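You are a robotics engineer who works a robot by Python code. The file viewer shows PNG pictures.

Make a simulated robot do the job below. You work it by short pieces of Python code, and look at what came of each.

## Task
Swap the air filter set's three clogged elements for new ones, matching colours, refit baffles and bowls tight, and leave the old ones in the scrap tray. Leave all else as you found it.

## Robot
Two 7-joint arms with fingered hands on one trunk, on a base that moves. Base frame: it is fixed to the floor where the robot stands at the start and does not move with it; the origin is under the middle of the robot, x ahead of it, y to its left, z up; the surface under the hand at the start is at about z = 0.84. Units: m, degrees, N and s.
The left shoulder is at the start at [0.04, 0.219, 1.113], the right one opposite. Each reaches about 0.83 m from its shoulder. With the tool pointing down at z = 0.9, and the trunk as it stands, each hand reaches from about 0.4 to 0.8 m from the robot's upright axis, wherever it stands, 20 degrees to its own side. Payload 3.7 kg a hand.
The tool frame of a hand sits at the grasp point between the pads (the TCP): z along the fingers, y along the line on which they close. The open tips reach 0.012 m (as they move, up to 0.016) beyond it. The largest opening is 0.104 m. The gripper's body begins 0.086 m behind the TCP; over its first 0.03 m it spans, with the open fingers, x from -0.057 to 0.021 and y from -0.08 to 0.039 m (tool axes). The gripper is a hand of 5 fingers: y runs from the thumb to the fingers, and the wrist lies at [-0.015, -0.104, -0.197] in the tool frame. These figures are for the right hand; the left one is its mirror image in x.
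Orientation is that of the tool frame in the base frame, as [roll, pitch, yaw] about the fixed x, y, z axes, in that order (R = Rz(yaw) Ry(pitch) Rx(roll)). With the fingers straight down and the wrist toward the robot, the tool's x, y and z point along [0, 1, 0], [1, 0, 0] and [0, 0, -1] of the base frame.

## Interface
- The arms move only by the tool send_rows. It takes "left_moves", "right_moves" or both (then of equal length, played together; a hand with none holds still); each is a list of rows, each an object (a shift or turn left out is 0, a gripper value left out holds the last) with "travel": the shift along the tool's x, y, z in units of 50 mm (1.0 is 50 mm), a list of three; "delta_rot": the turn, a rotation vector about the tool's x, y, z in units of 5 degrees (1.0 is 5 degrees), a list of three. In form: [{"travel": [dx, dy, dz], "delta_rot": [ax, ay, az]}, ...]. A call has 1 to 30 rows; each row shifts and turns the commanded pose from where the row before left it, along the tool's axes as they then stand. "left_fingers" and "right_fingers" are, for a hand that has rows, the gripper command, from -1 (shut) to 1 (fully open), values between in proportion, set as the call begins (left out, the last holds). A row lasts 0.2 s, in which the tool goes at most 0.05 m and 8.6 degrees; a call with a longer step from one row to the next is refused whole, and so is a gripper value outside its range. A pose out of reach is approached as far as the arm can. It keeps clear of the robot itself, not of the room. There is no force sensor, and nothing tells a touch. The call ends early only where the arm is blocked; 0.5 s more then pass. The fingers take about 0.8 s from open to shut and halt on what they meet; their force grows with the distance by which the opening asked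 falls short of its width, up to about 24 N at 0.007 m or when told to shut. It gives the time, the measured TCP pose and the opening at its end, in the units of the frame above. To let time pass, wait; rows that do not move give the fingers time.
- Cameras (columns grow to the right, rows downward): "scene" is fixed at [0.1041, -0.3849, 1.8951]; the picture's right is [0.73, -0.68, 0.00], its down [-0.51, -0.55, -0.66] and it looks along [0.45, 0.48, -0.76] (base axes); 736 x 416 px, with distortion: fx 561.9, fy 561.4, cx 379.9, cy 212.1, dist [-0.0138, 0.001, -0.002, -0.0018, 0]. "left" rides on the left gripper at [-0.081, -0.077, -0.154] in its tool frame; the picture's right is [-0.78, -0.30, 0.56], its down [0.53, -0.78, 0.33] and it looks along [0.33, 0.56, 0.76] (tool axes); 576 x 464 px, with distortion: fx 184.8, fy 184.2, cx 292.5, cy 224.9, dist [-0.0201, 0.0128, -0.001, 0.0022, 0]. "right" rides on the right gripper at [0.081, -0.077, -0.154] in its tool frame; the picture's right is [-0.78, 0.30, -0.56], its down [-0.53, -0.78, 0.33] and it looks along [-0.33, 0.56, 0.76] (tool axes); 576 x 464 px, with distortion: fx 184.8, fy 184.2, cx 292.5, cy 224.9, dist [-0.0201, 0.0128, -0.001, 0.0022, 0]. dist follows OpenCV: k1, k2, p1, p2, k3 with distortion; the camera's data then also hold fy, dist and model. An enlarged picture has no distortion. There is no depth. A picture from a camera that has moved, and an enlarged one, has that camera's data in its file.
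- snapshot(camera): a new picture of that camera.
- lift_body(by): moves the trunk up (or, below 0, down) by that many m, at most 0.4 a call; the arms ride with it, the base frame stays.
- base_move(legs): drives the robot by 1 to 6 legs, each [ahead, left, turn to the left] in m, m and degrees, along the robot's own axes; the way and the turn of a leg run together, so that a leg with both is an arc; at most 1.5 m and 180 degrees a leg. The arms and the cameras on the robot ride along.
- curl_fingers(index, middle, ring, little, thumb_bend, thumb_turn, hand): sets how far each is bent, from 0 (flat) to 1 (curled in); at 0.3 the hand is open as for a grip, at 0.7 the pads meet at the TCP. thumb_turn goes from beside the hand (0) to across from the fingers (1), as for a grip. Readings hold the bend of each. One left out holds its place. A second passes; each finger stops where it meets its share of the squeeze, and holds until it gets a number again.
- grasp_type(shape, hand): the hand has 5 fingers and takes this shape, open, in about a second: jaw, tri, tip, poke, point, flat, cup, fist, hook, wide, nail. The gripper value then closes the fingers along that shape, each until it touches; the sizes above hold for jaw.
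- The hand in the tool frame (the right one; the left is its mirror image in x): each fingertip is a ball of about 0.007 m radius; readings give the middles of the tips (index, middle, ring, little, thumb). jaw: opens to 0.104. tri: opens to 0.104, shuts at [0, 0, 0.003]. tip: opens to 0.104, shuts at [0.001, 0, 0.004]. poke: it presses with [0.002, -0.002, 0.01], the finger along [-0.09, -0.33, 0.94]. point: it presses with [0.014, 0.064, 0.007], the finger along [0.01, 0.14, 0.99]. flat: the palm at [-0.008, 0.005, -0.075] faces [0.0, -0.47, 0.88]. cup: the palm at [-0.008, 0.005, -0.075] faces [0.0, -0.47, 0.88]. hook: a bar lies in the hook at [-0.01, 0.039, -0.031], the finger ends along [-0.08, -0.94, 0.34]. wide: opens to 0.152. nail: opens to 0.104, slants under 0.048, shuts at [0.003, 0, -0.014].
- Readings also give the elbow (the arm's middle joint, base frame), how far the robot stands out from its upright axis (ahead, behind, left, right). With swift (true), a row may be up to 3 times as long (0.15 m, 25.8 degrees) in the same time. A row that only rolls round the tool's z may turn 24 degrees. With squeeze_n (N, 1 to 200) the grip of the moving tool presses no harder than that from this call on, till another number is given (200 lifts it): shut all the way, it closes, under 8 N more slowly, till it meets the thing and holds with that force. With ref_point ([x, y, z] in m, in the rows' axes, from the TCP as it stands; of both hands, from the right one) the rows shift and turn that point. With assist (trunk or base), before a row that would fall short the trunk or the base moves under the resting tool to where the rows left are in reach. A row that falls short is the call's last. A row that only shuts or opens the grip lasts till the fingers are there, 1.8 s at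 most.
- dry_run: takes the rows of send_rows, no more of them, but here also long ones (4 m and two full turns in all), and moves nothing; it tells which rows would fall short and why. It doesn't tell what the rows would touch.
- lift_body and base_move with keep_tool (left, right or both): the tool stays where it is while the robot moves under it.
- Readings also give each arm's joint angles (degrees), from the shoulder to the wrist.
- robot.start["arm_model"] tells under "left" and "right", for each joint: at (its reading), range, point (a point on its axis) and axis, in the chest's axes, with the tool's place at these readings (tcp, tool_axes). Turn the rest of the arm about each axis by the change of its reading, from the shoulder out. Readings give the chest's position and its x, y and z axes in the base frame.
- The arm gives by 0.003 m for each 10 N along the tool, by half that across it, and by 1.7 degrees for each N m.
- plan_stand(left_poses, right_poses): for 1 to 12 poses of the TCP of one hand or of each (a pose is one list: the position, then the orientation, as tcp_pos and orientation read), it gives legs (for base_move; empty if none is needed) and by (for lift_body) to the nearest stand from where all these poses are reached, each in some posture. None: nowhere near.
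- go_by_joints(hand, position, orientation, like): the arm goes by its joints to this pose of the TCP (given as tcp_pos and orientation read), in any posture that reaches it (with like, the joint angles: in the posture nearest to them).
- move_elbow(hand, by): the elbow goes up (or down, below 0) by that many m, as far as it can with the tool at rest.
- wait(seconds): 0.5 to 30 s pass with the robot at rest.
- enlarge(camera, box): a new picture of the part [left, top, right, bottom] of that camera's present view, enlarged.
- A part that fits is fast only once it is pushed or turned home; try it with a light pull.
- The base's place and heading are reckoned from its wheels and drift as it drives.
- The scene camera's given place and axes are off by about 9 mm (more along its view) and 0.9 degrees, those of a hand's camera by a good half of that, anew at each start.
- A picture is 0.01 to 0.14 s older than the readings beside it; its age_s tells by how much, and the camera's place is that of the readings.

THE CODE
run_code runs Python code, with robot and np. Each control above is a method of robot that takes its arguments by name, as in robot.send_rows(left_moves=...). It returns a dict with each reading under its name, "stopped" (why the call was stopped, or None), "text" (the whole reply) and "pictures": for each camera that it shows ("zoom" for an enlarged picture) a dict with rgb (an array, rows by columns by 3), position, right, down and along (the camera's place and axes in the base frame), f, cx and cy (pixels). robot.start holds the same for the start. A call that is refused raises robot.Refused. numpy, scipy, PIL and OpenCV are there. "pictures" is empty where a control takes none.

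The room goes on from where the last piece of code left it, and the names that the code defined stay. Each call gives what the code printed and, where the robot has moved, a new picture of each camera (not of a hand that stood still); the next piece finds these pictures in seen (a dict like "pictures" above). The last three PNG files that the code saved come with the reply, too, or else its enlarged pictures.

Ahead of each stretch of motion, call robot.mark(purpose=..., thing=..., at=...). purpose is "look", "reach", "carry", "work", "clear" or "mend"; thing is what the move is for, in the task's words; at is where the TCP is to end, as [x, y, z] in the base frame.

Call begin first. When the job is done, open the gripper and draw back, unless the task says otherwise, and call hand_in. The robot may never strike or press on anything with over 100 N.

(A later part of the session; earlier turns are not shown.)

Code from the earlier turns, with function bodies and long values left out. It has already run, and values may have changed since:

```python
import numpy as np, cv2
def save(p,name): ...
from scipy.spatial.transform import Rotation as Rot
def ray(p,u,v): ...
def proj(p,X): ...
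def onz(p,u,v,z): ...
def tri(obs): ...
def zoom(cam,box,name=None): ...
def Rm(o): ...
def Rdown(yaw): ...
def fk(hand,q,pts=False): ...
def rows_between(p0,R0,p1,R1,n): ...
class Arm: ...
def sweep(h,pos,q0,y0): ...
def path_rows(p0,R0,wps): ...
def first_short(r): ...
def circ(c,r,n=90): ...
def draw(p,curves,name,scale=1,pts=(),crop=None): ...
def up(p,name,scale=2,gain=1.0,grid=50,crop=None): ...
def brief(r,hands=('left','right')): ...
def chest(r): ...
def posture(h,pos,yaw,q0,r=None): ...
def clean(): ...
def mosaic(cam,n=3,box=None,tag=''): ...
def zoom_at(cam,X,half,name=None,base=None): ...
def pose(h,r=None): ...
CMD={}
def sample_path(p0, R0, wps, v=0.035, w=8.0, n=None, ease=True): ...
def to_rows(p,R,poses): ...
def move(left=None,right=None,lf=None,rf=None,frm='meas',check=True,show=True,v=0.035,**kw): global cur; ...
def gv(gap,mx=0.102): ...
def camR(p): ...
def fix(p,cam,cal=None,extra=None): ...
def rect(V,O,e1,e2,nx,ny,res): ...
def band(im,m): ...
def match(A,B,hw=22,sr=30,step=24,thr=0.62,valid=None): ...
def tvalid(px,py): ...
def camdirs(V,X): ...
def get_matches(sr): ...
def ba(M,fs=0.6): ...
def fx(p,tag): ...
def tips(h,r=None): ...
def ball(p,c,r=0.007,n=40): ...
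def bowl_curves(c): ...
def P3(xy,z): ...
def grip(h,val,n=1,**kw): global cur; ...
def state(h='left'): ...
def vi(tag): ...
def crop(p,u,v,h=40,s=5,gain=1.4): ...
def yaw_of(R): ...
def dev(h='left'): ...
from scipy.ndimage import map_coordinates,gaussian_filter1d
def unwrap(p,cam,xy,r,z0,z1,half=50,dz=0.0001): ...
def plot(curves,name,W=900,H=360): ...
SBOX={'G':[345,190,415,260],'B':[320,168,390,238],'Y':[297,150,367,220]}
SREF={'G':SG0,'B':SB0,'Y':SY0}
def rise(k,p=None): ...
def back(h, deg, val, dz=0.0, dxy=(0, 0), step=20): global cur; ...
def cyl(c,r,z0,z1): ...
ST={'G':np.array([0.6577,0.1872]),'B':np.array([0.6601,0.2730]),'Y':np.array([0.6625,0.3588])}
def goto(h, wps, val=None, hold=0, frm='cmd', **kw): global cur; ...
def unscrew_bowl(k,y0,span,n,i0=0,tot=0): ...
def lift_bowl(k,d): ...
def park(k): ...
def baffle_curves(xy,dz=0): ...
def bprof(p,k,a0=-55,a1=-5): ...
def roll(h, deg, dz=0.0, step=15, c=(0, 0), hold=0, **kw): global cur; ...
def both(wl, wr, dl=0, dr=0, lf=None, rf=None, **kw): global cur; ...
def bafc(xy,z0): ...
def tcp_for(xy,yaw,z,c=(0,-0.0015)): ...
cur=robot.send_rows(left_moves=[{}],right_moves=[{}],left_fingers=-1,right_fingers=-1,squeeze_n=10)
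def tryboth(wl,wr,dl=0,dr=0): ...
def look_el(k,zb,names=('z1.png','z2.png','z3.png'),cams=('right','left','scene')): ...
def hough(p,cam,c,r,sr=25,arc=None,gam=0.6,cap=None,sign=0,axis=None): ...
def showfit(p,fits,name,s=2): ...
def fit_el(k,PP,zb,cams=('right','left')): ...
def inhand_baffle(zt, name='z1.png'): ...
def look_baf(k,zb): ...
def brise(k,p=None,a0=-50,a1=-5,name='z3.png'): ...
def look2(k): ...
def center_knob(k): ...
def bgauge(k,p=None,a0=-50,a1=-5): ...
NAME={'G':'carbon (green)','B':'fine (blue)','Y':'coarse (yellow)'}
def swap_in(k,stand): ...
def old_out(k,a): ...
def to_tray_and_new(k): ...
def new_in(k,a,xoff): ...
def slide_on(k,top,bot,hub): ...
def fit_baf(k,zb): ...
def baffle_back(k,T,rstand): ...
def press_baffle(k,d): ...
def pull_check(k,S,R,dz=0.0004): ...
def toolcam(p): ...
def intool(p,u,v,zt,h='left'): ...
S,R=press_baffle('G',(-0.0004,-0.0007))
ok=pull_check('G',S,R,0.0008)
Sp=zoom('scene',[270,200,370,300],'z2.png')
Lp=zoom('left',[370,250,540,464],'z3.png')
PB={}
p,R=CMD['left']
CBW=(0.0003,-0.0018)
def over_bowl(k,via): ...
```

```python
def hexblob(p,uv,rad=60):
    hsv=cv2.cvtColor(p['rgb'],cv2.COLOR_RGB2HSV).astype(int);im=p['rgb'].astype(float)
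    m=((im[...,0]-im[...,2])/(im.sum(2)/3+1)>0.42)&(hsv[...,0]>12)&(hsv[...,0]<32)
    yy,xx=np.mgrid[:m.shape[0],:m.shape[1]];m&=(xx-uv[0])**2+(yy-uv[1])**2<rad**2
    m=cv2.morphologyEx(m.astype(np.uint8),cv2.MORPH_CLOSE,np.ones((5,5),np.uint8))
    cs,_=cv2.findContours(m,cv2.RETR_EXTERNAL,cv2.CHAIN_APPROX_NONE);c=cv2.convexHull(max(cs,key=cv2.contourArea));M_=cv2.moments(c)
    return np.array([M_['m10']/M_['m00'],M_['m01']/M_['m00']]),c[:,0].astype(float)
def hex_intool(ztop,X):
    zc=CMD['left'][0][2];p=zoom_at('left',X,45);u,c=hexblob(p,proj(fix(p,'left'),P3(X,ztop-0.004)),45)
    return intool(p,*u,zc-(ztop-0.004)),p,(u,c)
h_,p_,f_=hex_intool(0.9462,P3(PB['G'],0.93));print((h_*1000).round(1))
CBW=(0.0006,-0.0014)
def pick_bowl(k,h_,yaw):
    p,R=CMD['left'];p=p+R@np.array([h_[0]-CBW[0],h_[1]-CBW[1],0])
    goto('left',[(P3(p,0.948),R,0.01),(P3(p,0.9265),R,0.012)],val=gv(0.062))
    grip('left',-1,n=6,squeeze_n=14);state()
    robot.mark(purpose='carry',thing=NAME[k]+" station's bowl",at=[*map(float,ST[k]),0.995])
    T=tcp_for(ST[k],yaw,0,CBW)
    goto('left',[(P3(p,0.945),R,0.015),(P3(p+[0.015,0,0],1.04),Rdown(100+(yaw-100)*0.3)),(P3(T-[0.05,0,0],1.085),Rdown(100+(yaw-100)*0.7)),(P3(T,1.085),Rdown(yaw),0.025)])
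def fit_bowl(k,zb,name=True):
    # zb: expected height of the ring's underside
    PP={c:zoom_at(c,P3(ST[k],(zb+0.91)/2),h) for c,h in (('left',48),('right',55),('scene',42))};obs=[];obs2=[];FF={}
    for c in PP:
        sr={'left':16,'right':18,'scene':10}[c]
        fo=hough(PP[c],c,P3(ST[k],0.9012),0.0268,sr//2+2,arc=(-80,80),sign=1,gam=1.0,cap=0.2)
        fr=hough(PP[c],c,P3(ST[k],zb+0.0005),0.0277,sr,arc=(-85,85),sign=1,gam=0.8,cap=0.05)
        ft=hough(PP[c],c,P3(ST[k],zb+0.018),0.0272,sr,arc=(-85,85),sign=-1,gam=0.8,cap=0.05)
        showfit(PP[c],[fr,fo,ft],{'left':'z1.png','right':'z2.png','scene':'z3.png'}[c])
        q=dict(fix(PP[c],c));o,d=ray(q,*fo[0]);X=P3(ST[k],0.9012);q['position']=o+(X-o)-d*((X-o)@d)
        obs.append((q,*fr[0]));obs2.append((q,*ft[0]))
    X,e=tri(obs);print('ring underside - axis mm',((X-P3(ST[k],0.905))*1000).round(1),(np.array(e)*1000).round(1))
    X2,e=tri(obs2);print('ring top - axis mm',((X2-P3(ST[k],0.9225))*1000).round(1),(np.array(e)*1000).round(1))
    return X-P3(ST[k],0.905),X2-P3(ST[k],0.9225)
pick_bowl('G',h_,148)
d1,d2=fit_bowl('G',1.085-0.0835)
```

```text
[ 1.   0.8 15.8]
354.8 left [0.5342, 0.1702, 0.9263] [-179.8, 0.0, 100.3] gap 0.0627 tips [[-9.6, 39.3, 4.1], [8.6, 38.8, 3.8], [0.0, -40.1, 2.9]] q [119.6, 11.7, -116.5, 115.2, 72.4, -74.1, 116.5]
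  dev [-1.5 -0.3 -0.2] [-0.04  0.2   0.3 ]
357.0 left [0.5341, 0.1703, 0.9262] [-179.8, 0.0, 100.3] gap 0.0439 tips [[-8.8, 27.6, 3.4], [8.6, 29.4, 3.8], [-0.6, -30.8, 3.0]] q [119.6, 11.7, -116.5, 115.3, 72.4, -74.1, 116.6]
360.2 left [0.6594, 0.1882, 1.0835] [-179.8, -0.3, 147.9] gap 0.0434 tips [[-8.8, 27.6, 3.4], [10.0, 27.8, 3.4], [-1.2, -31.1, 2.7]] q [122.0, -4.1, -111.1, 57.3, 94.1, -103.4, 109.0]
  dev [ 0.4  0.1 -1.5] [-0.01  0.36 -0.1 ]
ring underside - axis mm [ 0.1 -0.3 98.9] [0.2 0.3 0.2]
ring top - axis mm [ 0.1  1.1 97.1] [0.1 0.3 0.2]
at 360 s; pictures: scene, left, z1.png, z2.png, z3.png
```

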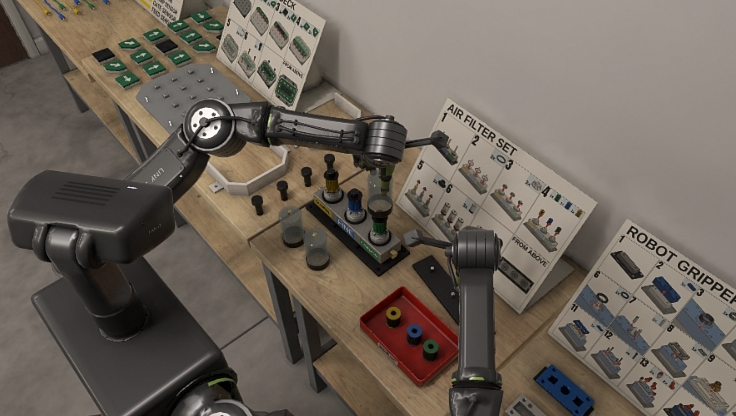

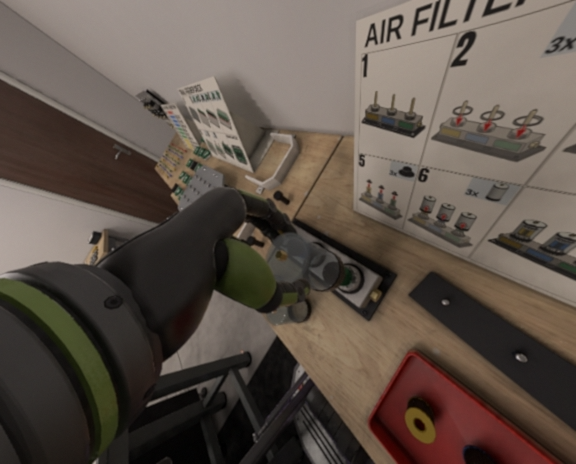

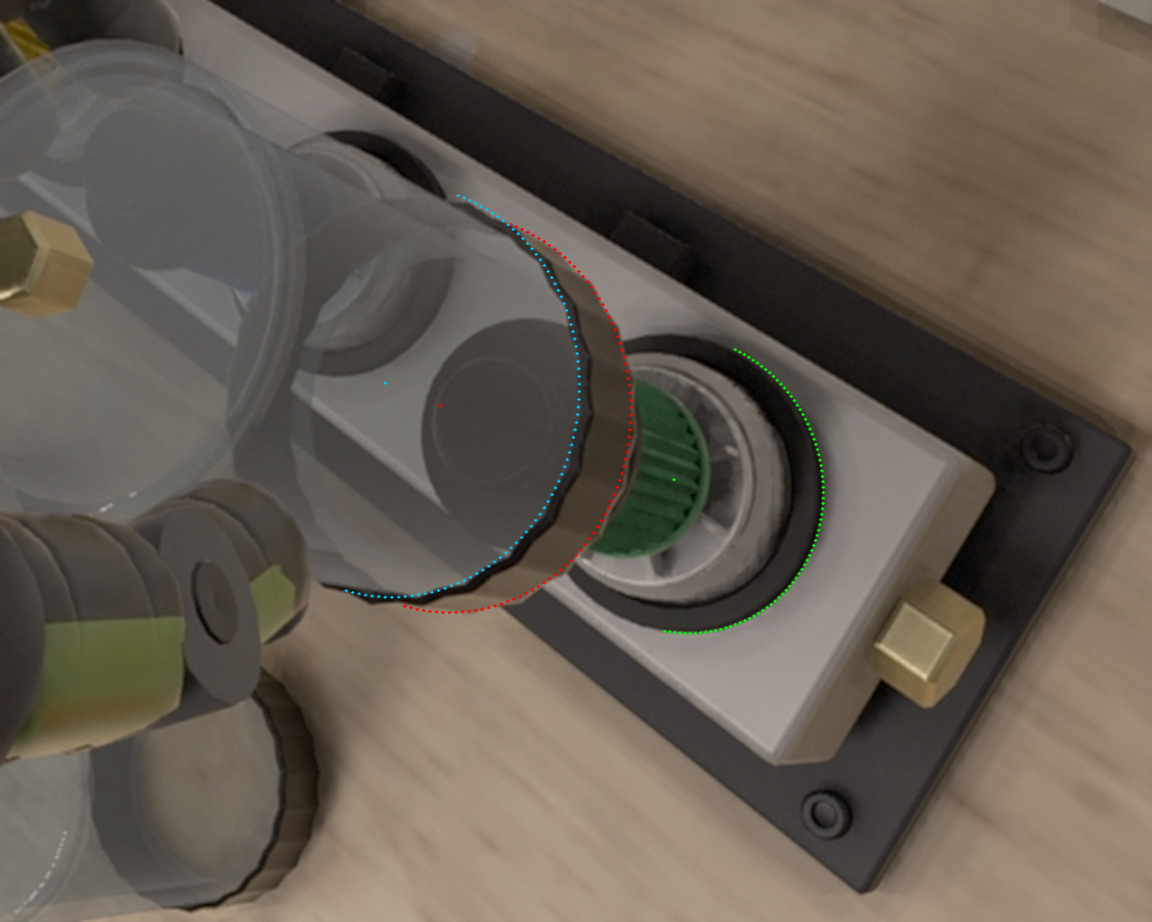

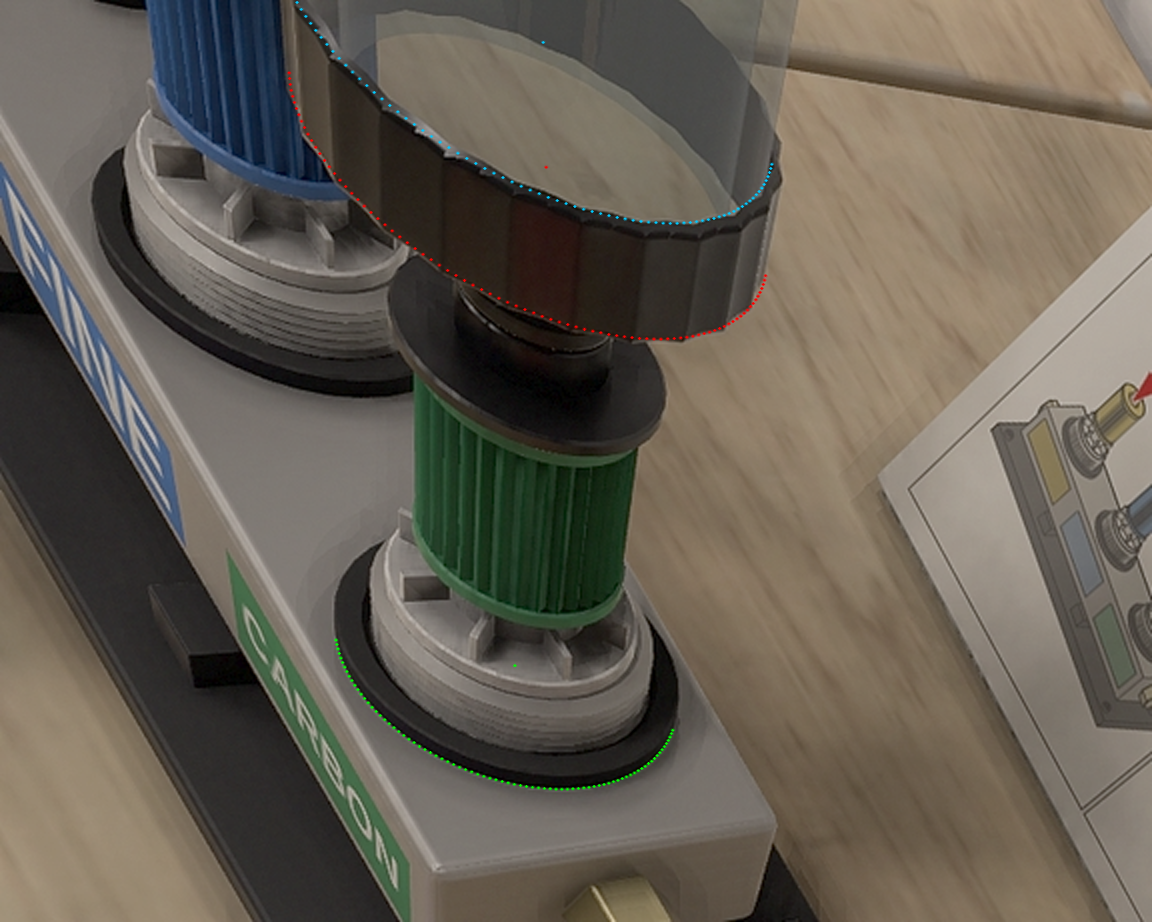

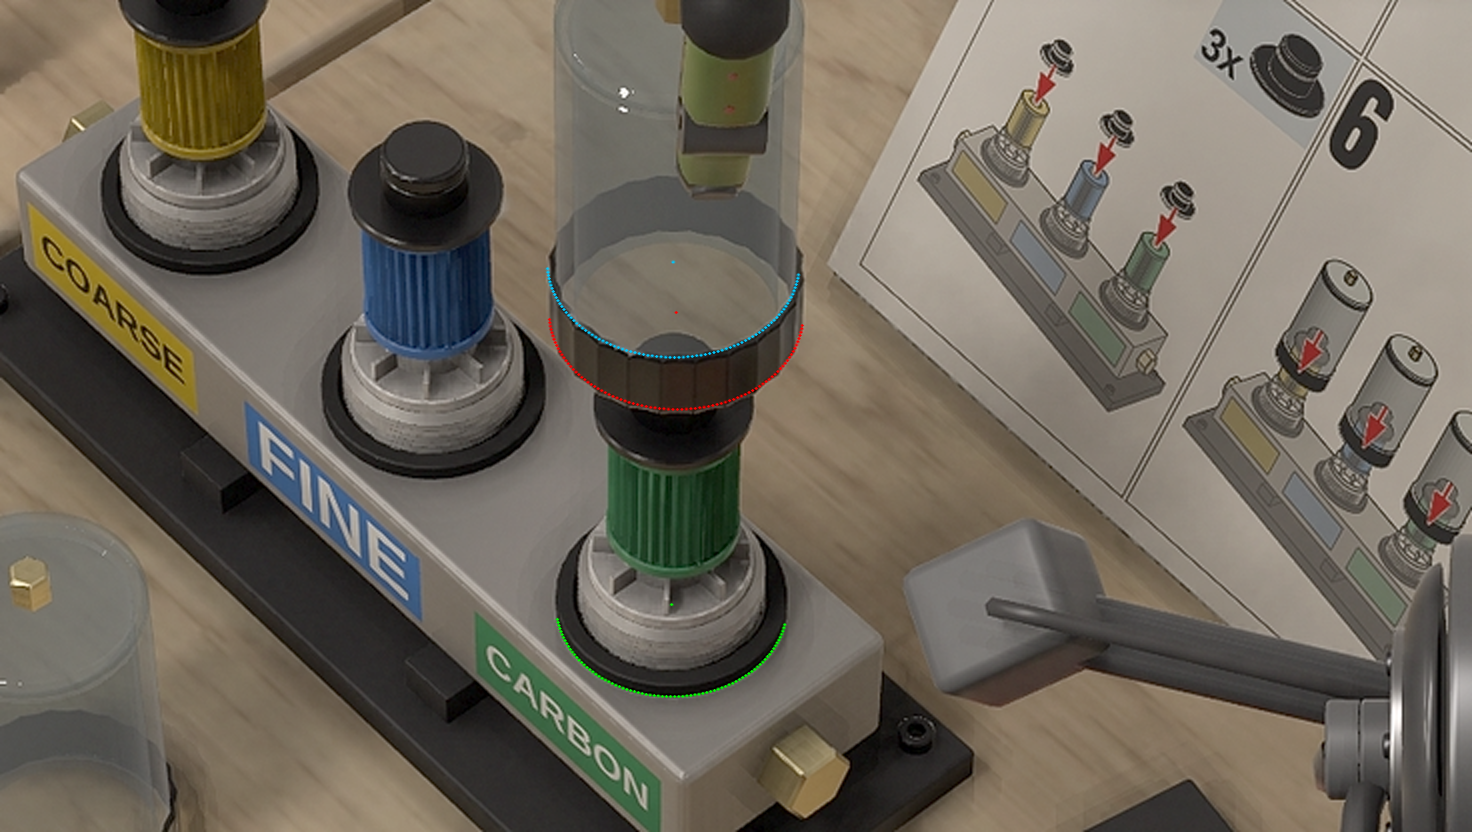

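```python
p,R=CMD['left']
robot.mark(purpose='carry',thing=NAME['G']+" station's bowl",at=[float(p[0]),float(p[1]),0.995])
goto('left',[(P3(p,1.06),R,0.012),(P3(p,1.01),R,0.02),(P3(p,0.999),R,0.008)])
r=rise('G');print(r[:2])
zoom_at('scene',P3(ST['G'],0.94),60,'z1.png');zoom_at('right',P3(ST['G'],0.93),60,'z2.png');zoom_at('left',P3(ST['G'],0.93),70,'z3.png');
```

```text
362.1 left [0.66, 0.1895, 0.9982] [-179.8, -0.2, 147.9] gap 0.0436 tips [[-8.8, 27.6, 3.4], [8.2, 28.6, 4.2], [0.2, -31.2, 3.0]] q [110.6, -0.5, -105.8, 65.6, 82.9, -103.0, 117.7]
  dev [ 1.   1.4 -0.8] [-0.06  0.28 -0.1 ]
(np.float64(12.4), np.float64(0.7))
at 362 s; pictures: scene, left, z1.png, z2.png, z3.png
```

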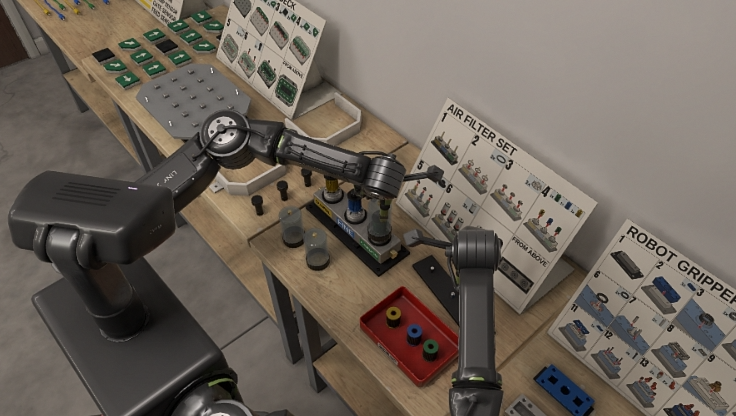

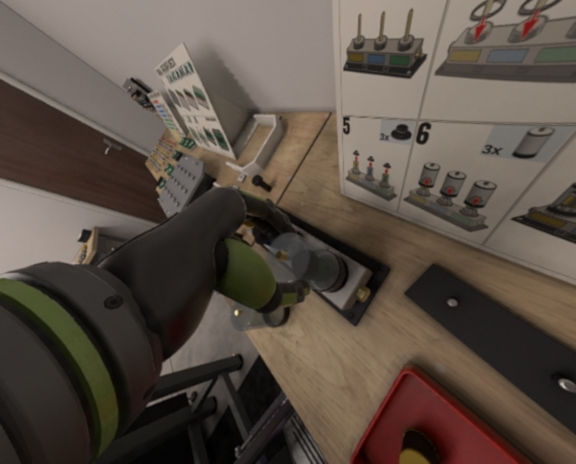

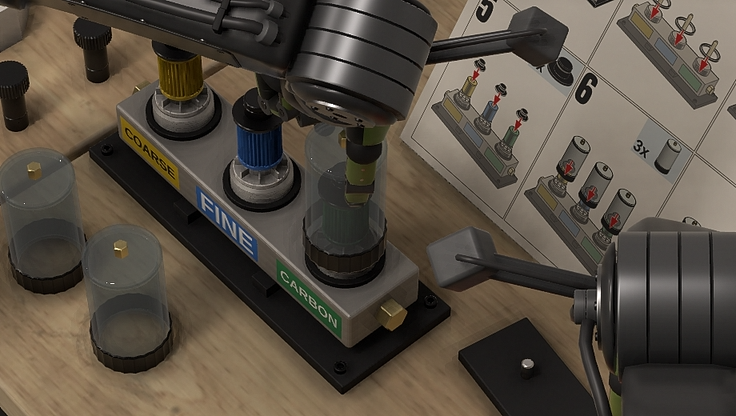

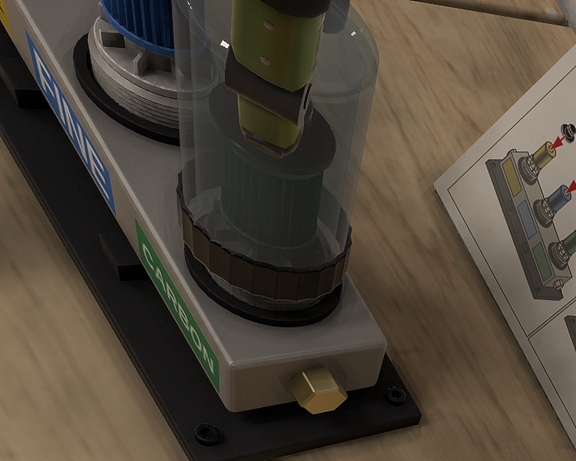

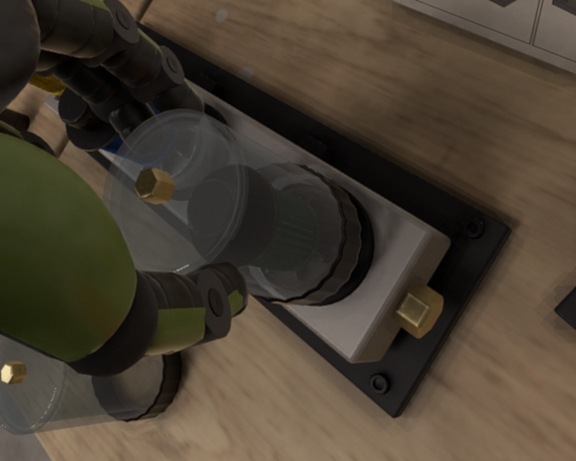

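```python
p,R=CMD['left']
goto('left',[(P3(p,0.9915),R,0.004)])
r=rise('G');print('seated',r[:2])
zoom_at('right',P3(ST['G'],0.92),45,'z1.png');
```

```text
362.8 left [0.6587, 0.187, 0.9926] [-179.9, -0.2, 147.9] gap 0.0437 tips [[-8.8, 27.6, 3.4], [9.2, 28.0, 4.3], [0.2, -31.2, 3.0]] q [110.0, -0.7, -106.0, 65.8, 82.5, -102.7, 118.3]
  dev [-0.3 -1.1  1.1] [ 0.02  0.22 -0.1 ]
seated (np.float64(6.0), np.float64(0.96))
at 363 s; pictures: scene, left, z1.png
```

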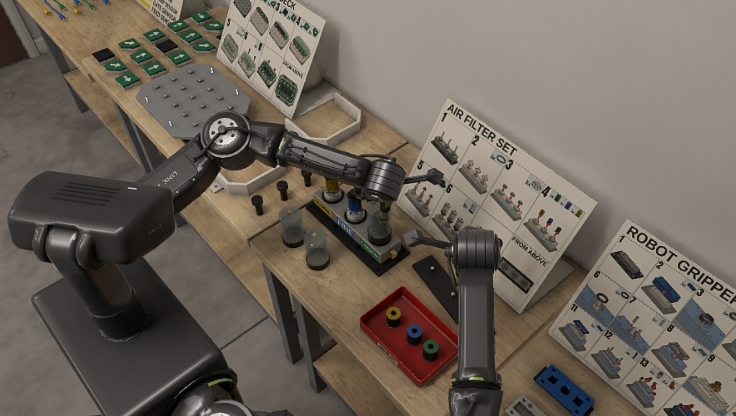

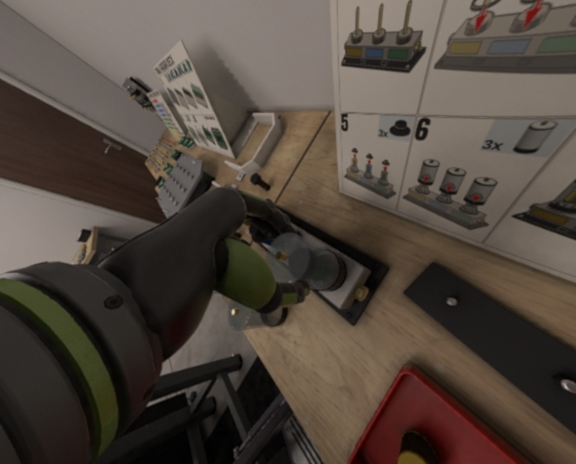

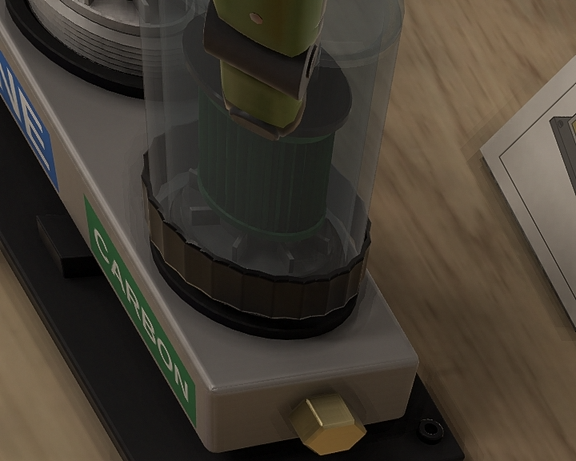

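```python
p,R=CMD['left']
robot.mark(purpose='work',thing=NAME['G']+" station's bowl",at=[float(p[0]),float(p[1]),0.987])
roll('left',-160,dz=-0.0009,step=17,c=CBW)
state();print(dev())
r=rise('G');print('rise',r[:2])
zoom_at('right',P3(ST['G'],0.92),45,'z1.png');
```

```text
365.5 left [0.6583, 0.1869, 0.9916] [179.4, 0.2, -12.2] gap 0.0438 tips [[-8.8, 27.6, 3.4], [9.3, 28.0, 2.7], [-1.6, -32.5, 3.3]] q [94.4, 14.4, -80.1, 50.7, 120.1, -84.6, -64.3]
(array([1.5, 0.9, 1. ]), array([-0.54,  0.32, -0.2 ]))
rise (np.float64(5.2), np.float64(0.96))
at 365 s; pictures: scene, left, z1.png
```

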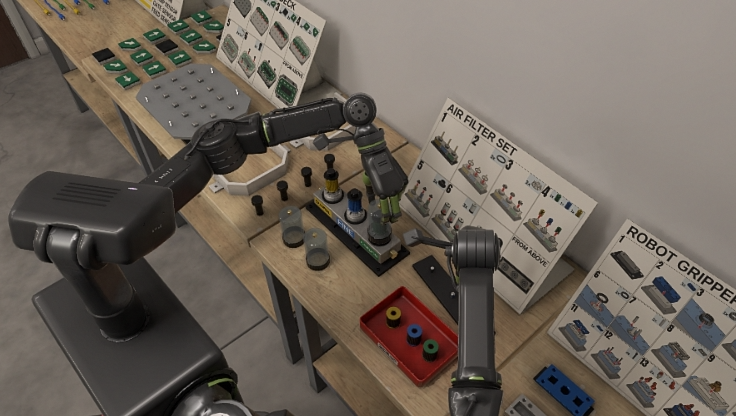

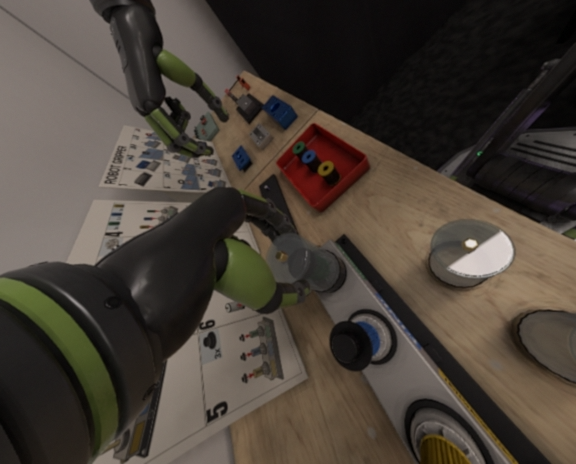

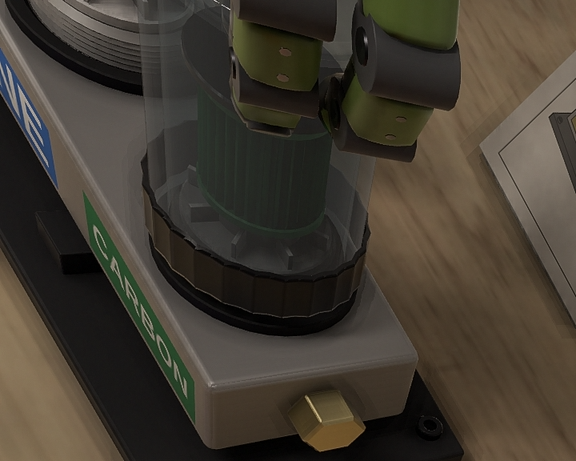

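```python
def stroke(k,deg,z0=0.9885,sq=24,turn=None):
    back('left',deg,gv(0.063),dz=z0-CMD['left'][0][2])
    # recentre on the station's axis is implicit: the swing is about the TCP
    grip('left',-1,n=1,squeeze_n=sq)
    g=cur['left_finger_gap']
    t=turn or deg
    roll('left',-t,dz=-0.002*t/360,step=17,c=CBW)
    r=rise(k);print(cur['t'],'gap',g,cur['left_finger_gap'],'rise',r[:2],'dev',*dev(),CMD['left'][0].round(4))
    return r
import inspect
p,R=CMD['left'];C=p+R@np.array([*CBW,0]);print('centre',C)
```

```text
centre [0.6577 0.1872 0.9906]
at 365 s; pictures: none, as the robot has not moved
```

```python
def yaw_of(R): return float(np.degrees(np.arctan2(R[1,0],R[0,0])))
def swing(k,deg,z0):
    p,R=CMD['left'];R1=Rot.from_euler('z',deg,degrees=True).as_matrix()@R
    T=P3(ST[k],z0)-R1@np.array([*CBW,0.])
    back('left',deg,gv(0.063),dz=T[2]-p[2],dxy=(T[0]-p[0],T[1]-p[1]))
def stroke(k,deg,z0=0.9885,sq=24,turn=None):
    swing(k,deg,z0)
    grip('left',-1,n=1,squeeze_n=sq)
    g=cur['left_finger_gap']
    t=turn or deg
    roll('left',-t,dz=-0.002*t/360,step=17,c=CBW)
    r=rise(k);print(cur['t'],'gap',g,cur['left_finger_gap'],'rise',r[:2],'dev',*dev(),CMD['left'][0].round(4))
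    return r
r=stroke('G',160,z0=0.9906)
state()
```

```text
372.7 gap 0.0447 0.0392 rise (np.float64(4.3), np.float64(0.95)) dev [-0.   1.2 -0.2] [-0.29  0.06  0.2 ] [0.6568 0.186  0.9897]
372.7 left [0.6568, 0.1872, 0.9895] [179.7, 0.0, -11.8] gap 0.0392 tips [[-9.6, 27.2, 4.2], [8.9, 28.4, 3.2], [-1.6, -30.8, 2.6]] q [93.8, 14.8, -80.1, 51.8, 119.3, -83.8, -63.8]
at 373 s; pictures: scene, left, 959_zoom.png
```

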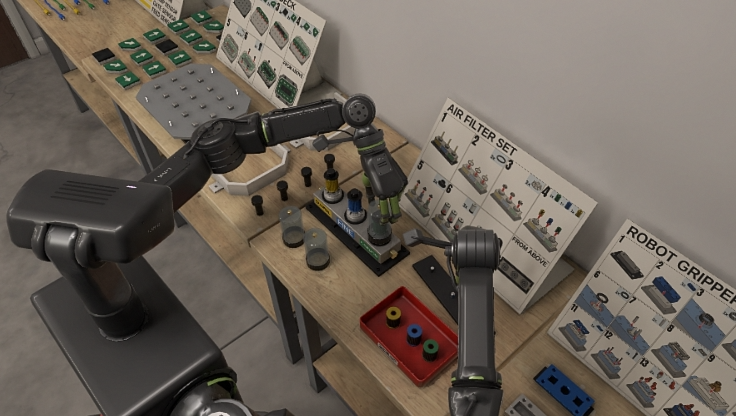

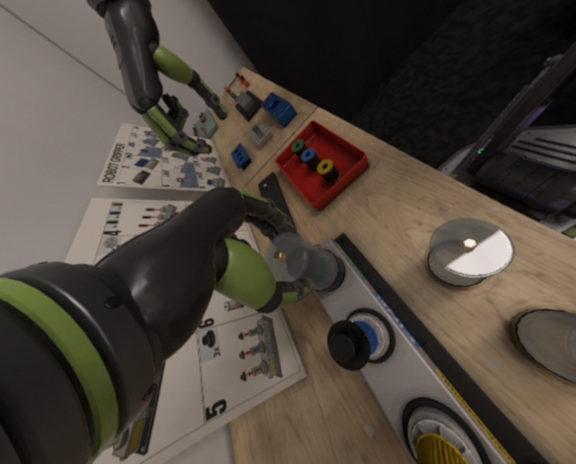

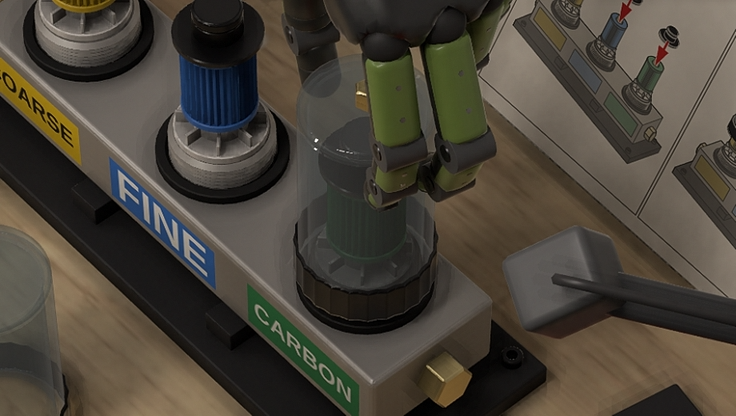

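```python
for i in range(4):
    prev=r[0]
    r=stroke('G',160,z0=CMD['left'][0][2])
    if abs((prev-r[0])-0.9)>0.4: print('unexpected');break
state()
zoom_at('left',P3(ST['G'],0.97),50,'z1.png');zoom_at('right',P3(ST['G'],0.92),45,'z2.png');
```

```text
379.8 gap 0.0432 0.0377 rise (np.float64(3.4), np.float64(0.94)) dev [1.5 2.1 0.7] [-0.59  0.12  0.1 ] [0.6568 0.186  0.9888]
387.3 gap 0.0407 0.0387 rise (np.float64(2.5), np.float64(0.95)) dev [ 0.1  1.1 -0.2] [-0.37  0.18  0.  ] [0.6568 0.186  0.9879]
394.7 gap 0.0443 0.0392 rise (np.float64(1.7), np.float64(0.98)) dev [ 1.  -0.1 -1.2] [-0.02 -0.1  -0.  ] [0.6568 0.186  0.987 ]
402.3 gap 0.0389 0.038 rise (np.float64(0.7), np.float64(0.97)) dev [-0.3  1.  -1.3] [-0.  -0.   0.2] [0.6568 0.186  0.9862]
402.3 left [0.6565, 0.187, 0.9849] [180.0, 0.0, -11.8] gap 0.038 tips [[-9.4, 25.7, 4.7], [9.3, 27.1, 3.9], [-2.7, -31.1, 2.8]] q [93.5, 14.7, -80.8, 51.9, 119.4, -83.2, -63.9]
at 402 s; pictures: scene, left, z1.png, z2.png
```

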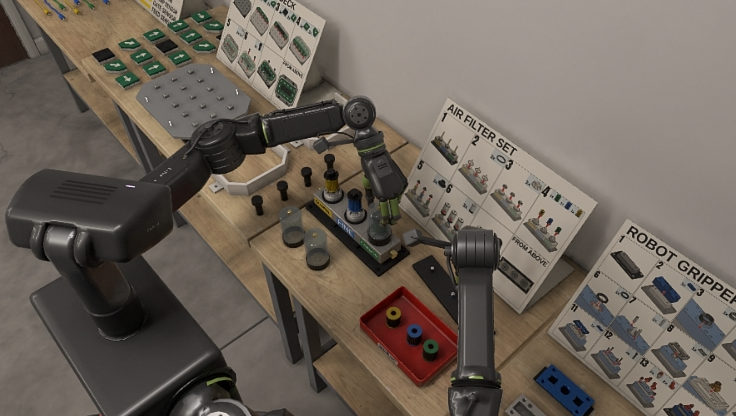

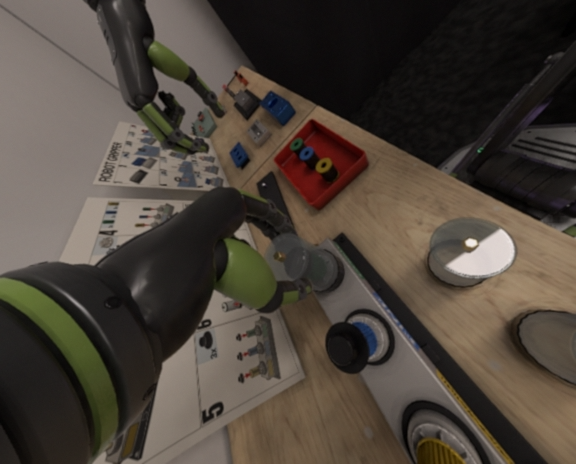

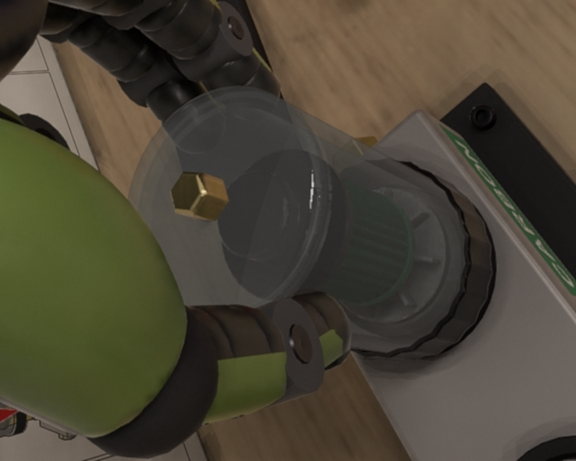

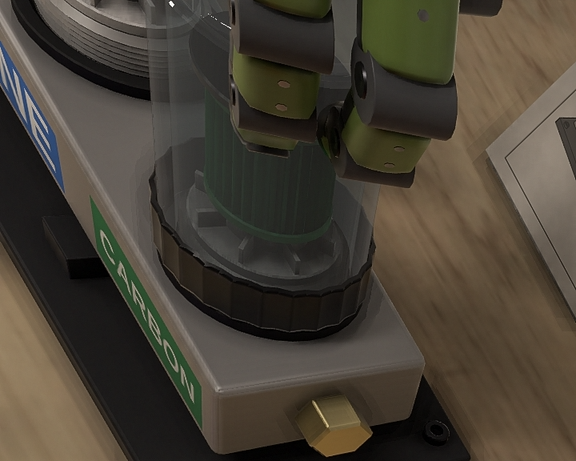

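```python
swing('G',160,0.9862)
grip('left',-1,n=1,squeeze_n=24)
state()
def hexpic(k,name=None,half=16):
    p,R=CMD['left']
    return zoom_at('left',P3(ST[k],1.004),half,name)
HB=[256,231,306,281]
h0=zoom('left',HB,'z1.png')
roll('left',-120,dz=-0.0007,step=15,c=CBW)
state();print(dev());r=rise('G');print(r[:2])
h1=zoom('left',HB,'z2.png')
```

```text
407.3 left [0.6601, 0.1884, 0.9856] [-179.9, 0.0, 148.2] gap 0.0398 tips [[-8.5, 27.4, 4.4], [9.1, 28.6, 3.1], [-0.8, -29.4, 2.9]] q [110.6, -1.2, -108.8, 66.1, 84.5, -100.5, 119.6]
409.7 left [0.6583, 0.1853, 0.9859] [180.0, 0.1, 28.0] gap 0.0382 tips [[-10.0, 25.1, 3.8], [7.5, 27.0, 3.9], [-0.4, -31.1, 2.7]] q [99.2, 26.3, -91.2, 78.7, 104.1, -57.6, -11.3]
(array([ 0.5, -0.4,  0.4]), array([-0.05,  0.09, -0.  ]))
(np.float64(0.1), np.float64(0.98))
at 410 s; pictures: scene, left, z1.png, z2.png
```

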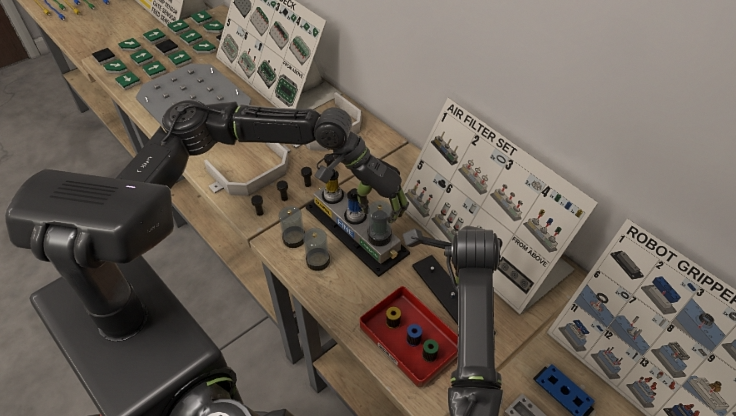

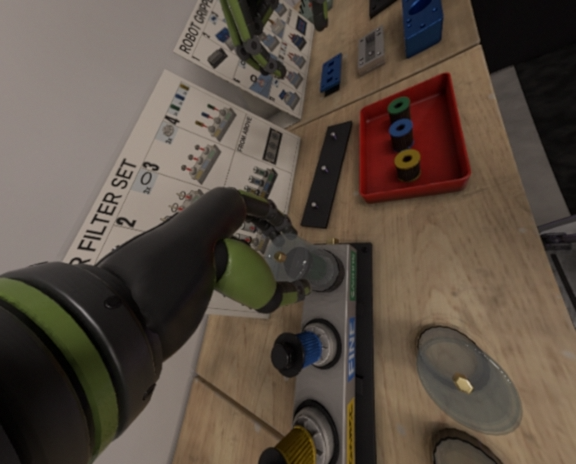

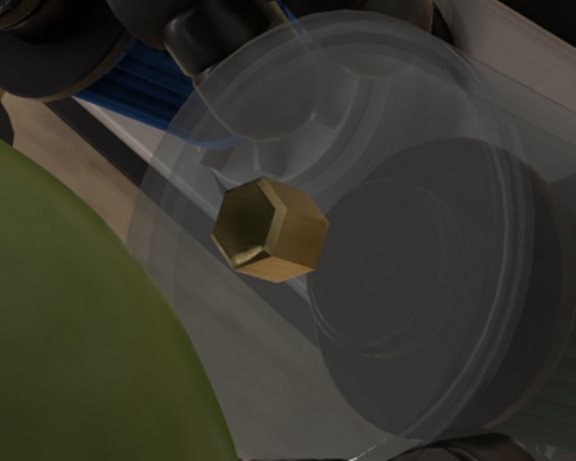

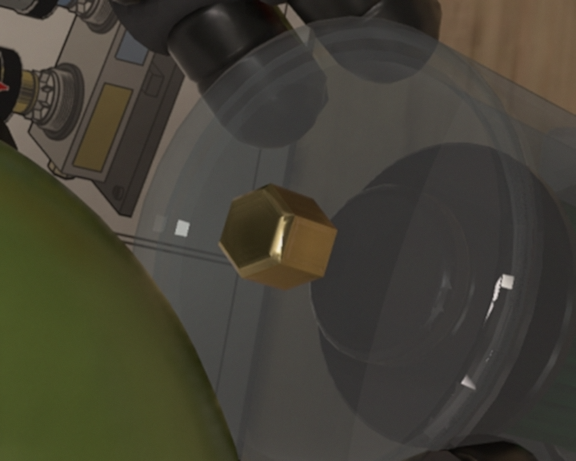

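```python
s0=zoom_at('scene',P3(ST['G'],0.95),32)
roll('left',-30,dz=-0.0001,step=8,c=CBW)
state();print(dev());r=rise('G');print(r[:2])
h2=zoom('left',HB,'z1.png')
s1=zoom_at('scene',P3(ST['G'],0.95),32)
from PIL import Image
Image.fromarray(np.hstack([s0['rgb'],s1['rgb']])).save('z2.png')
```

```text
411.1 left [0.6591, 0.1863, 0.9847] [179.6, -0.1, -0.8] gap 0.0381 tips [[-9.1, 26.0, 3.8], [10.2, 25.4, 4.1], [-7.3, -31.1, 2.5]] q [93.4, 19.0, -81.3, 60.3, 116.1, -75.2, -50.9]
(array([ 2. ,  0.5, -0.7]), array([-0.4 , -0.09,  1.2 ]))
(np.float64(0.0), np.float64(0.97))
at 411 s; pictures: scene, left, z1.png, z2.png
```

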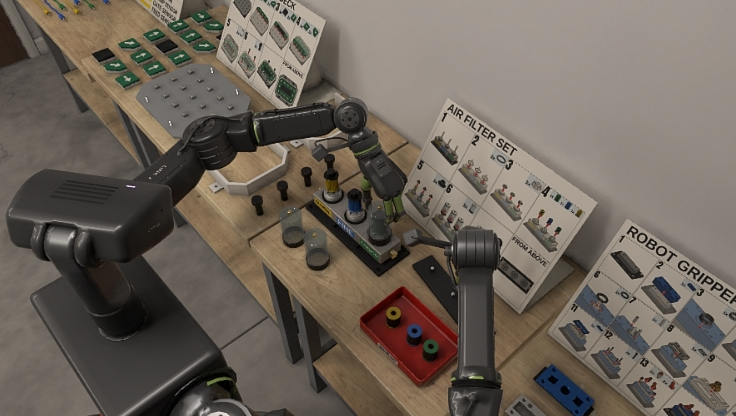

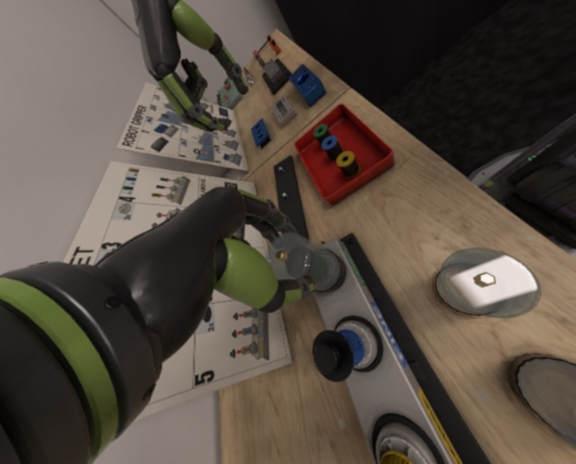

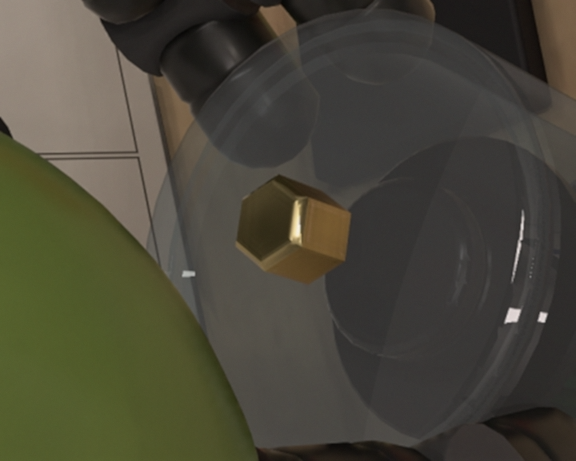

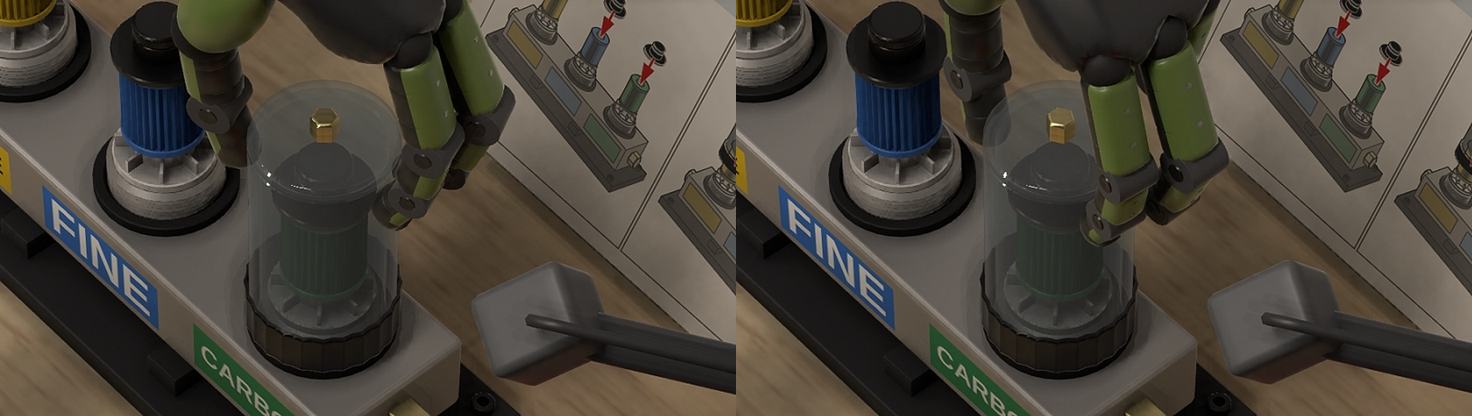

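```python
def knurl(k,p=None):
    p=p or zoom('scene',SBOX[k]);q=fix(p,'scene')
    o=np.array(q['position']);a0=np.arctan2(o[1]-ST[k][1],o[0]-ST[k][0])
    A=np.arange(-55,55.01,0.25);Z=np.linspace(0.909,0.919,11);g=p['rgb'].astype(float).mean(2)
    from scipy.ndimage import map_coordinates
    out=[]
    for a in A:
        uv=np.array([proj(q,[ST[k][0]+0.0278*np.cos(a0+np.radians(a)),ST[k][1]+0.0278*np.sin(a0+np.radians(a)),z]) for z in Z[::2]])
        out.append(map_coordinates(g,[uv[:,1],uv[:,0]],order=1).mean())
    out=np.log(np.array(out)+3);out-=gaussian_filter1d(out,30)
    return A,out
def kphase(k,p=None,N=24):
    A,o=knurl(k,p);c=(o*np.hanning(len(o))*np.exp(-1j*N*np.radians(A))).sum()
    return round(float(-np.degrees(np.angle(c))/N),2),round(float(abs(c)),2)
pa=zoom('scene',SBOX['G'])
for N in (16,18,20,22,24,28,30): print(N,kphase('G',pa,N),kphase('G',SREF['G'],N))
```

```text
16 (0.7, 0.65) (-6.92, 0.16)
18 (-2.43, 1.21) (-7.27, 0.79)
20 (-3.43, 2.51) (-6.52, 2.0)
22 (-4.41, 2.44) (-7.08, 2.07)
24 (-6.88, 2.9) (5.72, 2.81)
28 (6.3, 3.77) (3.97, 3.36)
30 (-5.27, 1.79) (4.26, 0.97)
at 411 s; pictures: 1008_zoom.png
```

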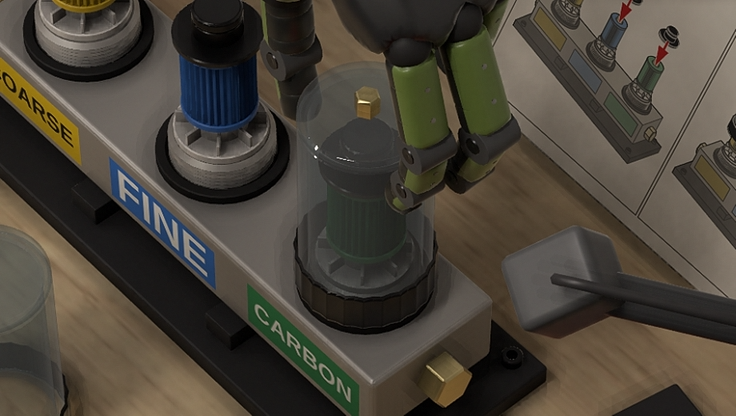

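```python
roll('left',-10,dz=0,step=6,c=CBW)
state();print(dev());r=rise('G');print(r[:2])
pb=r[2]
for N in (24,26,28): print(N,kphase('G',pa,N),kphase('G',pb,N),kphase('G',SREF['G'],N))
def cr(p): return np.array(Image.fromarray(p['rgb'][70:345,285:450]).resize((165*3,275*3),Image.LANCZOS))
Image.fromarray(np.hstack([cr(SREF['G']),cr(pa),cr(pb)])).save('z2.png')
h3=zoom('left',HB,'z1.png')
```

```text
412.0 left [0.6574, 0.1866, 0.9841] [179.8, -0.1, -10.3] gap 0.0382 tips [[-8.4, 27.4, 4.0], [9.3, 25.9, 3.9], [-7.3, -29.7, 2.6]] q [92.9, 15.2, -79.5, 52.9, 117.9, -82.5, -62.1]
(array([ 0.6,  0.6, -1.3]), array([-0.22, -0.06,  1.7 ]))
(np.float64(0.0), np.float64(0.98))
24 (-6.88, 2.9) (2.62, 2.25) (5.72, 2.81)
26 (6.63, 4.56) (1.39, 4.15) (4.39, 4.38)
28 (6.3, 3.77) (1.49, 3.7) (3.97, 3.36)
at 412 s; pictures: scene, left, z2.png, z1.png
```

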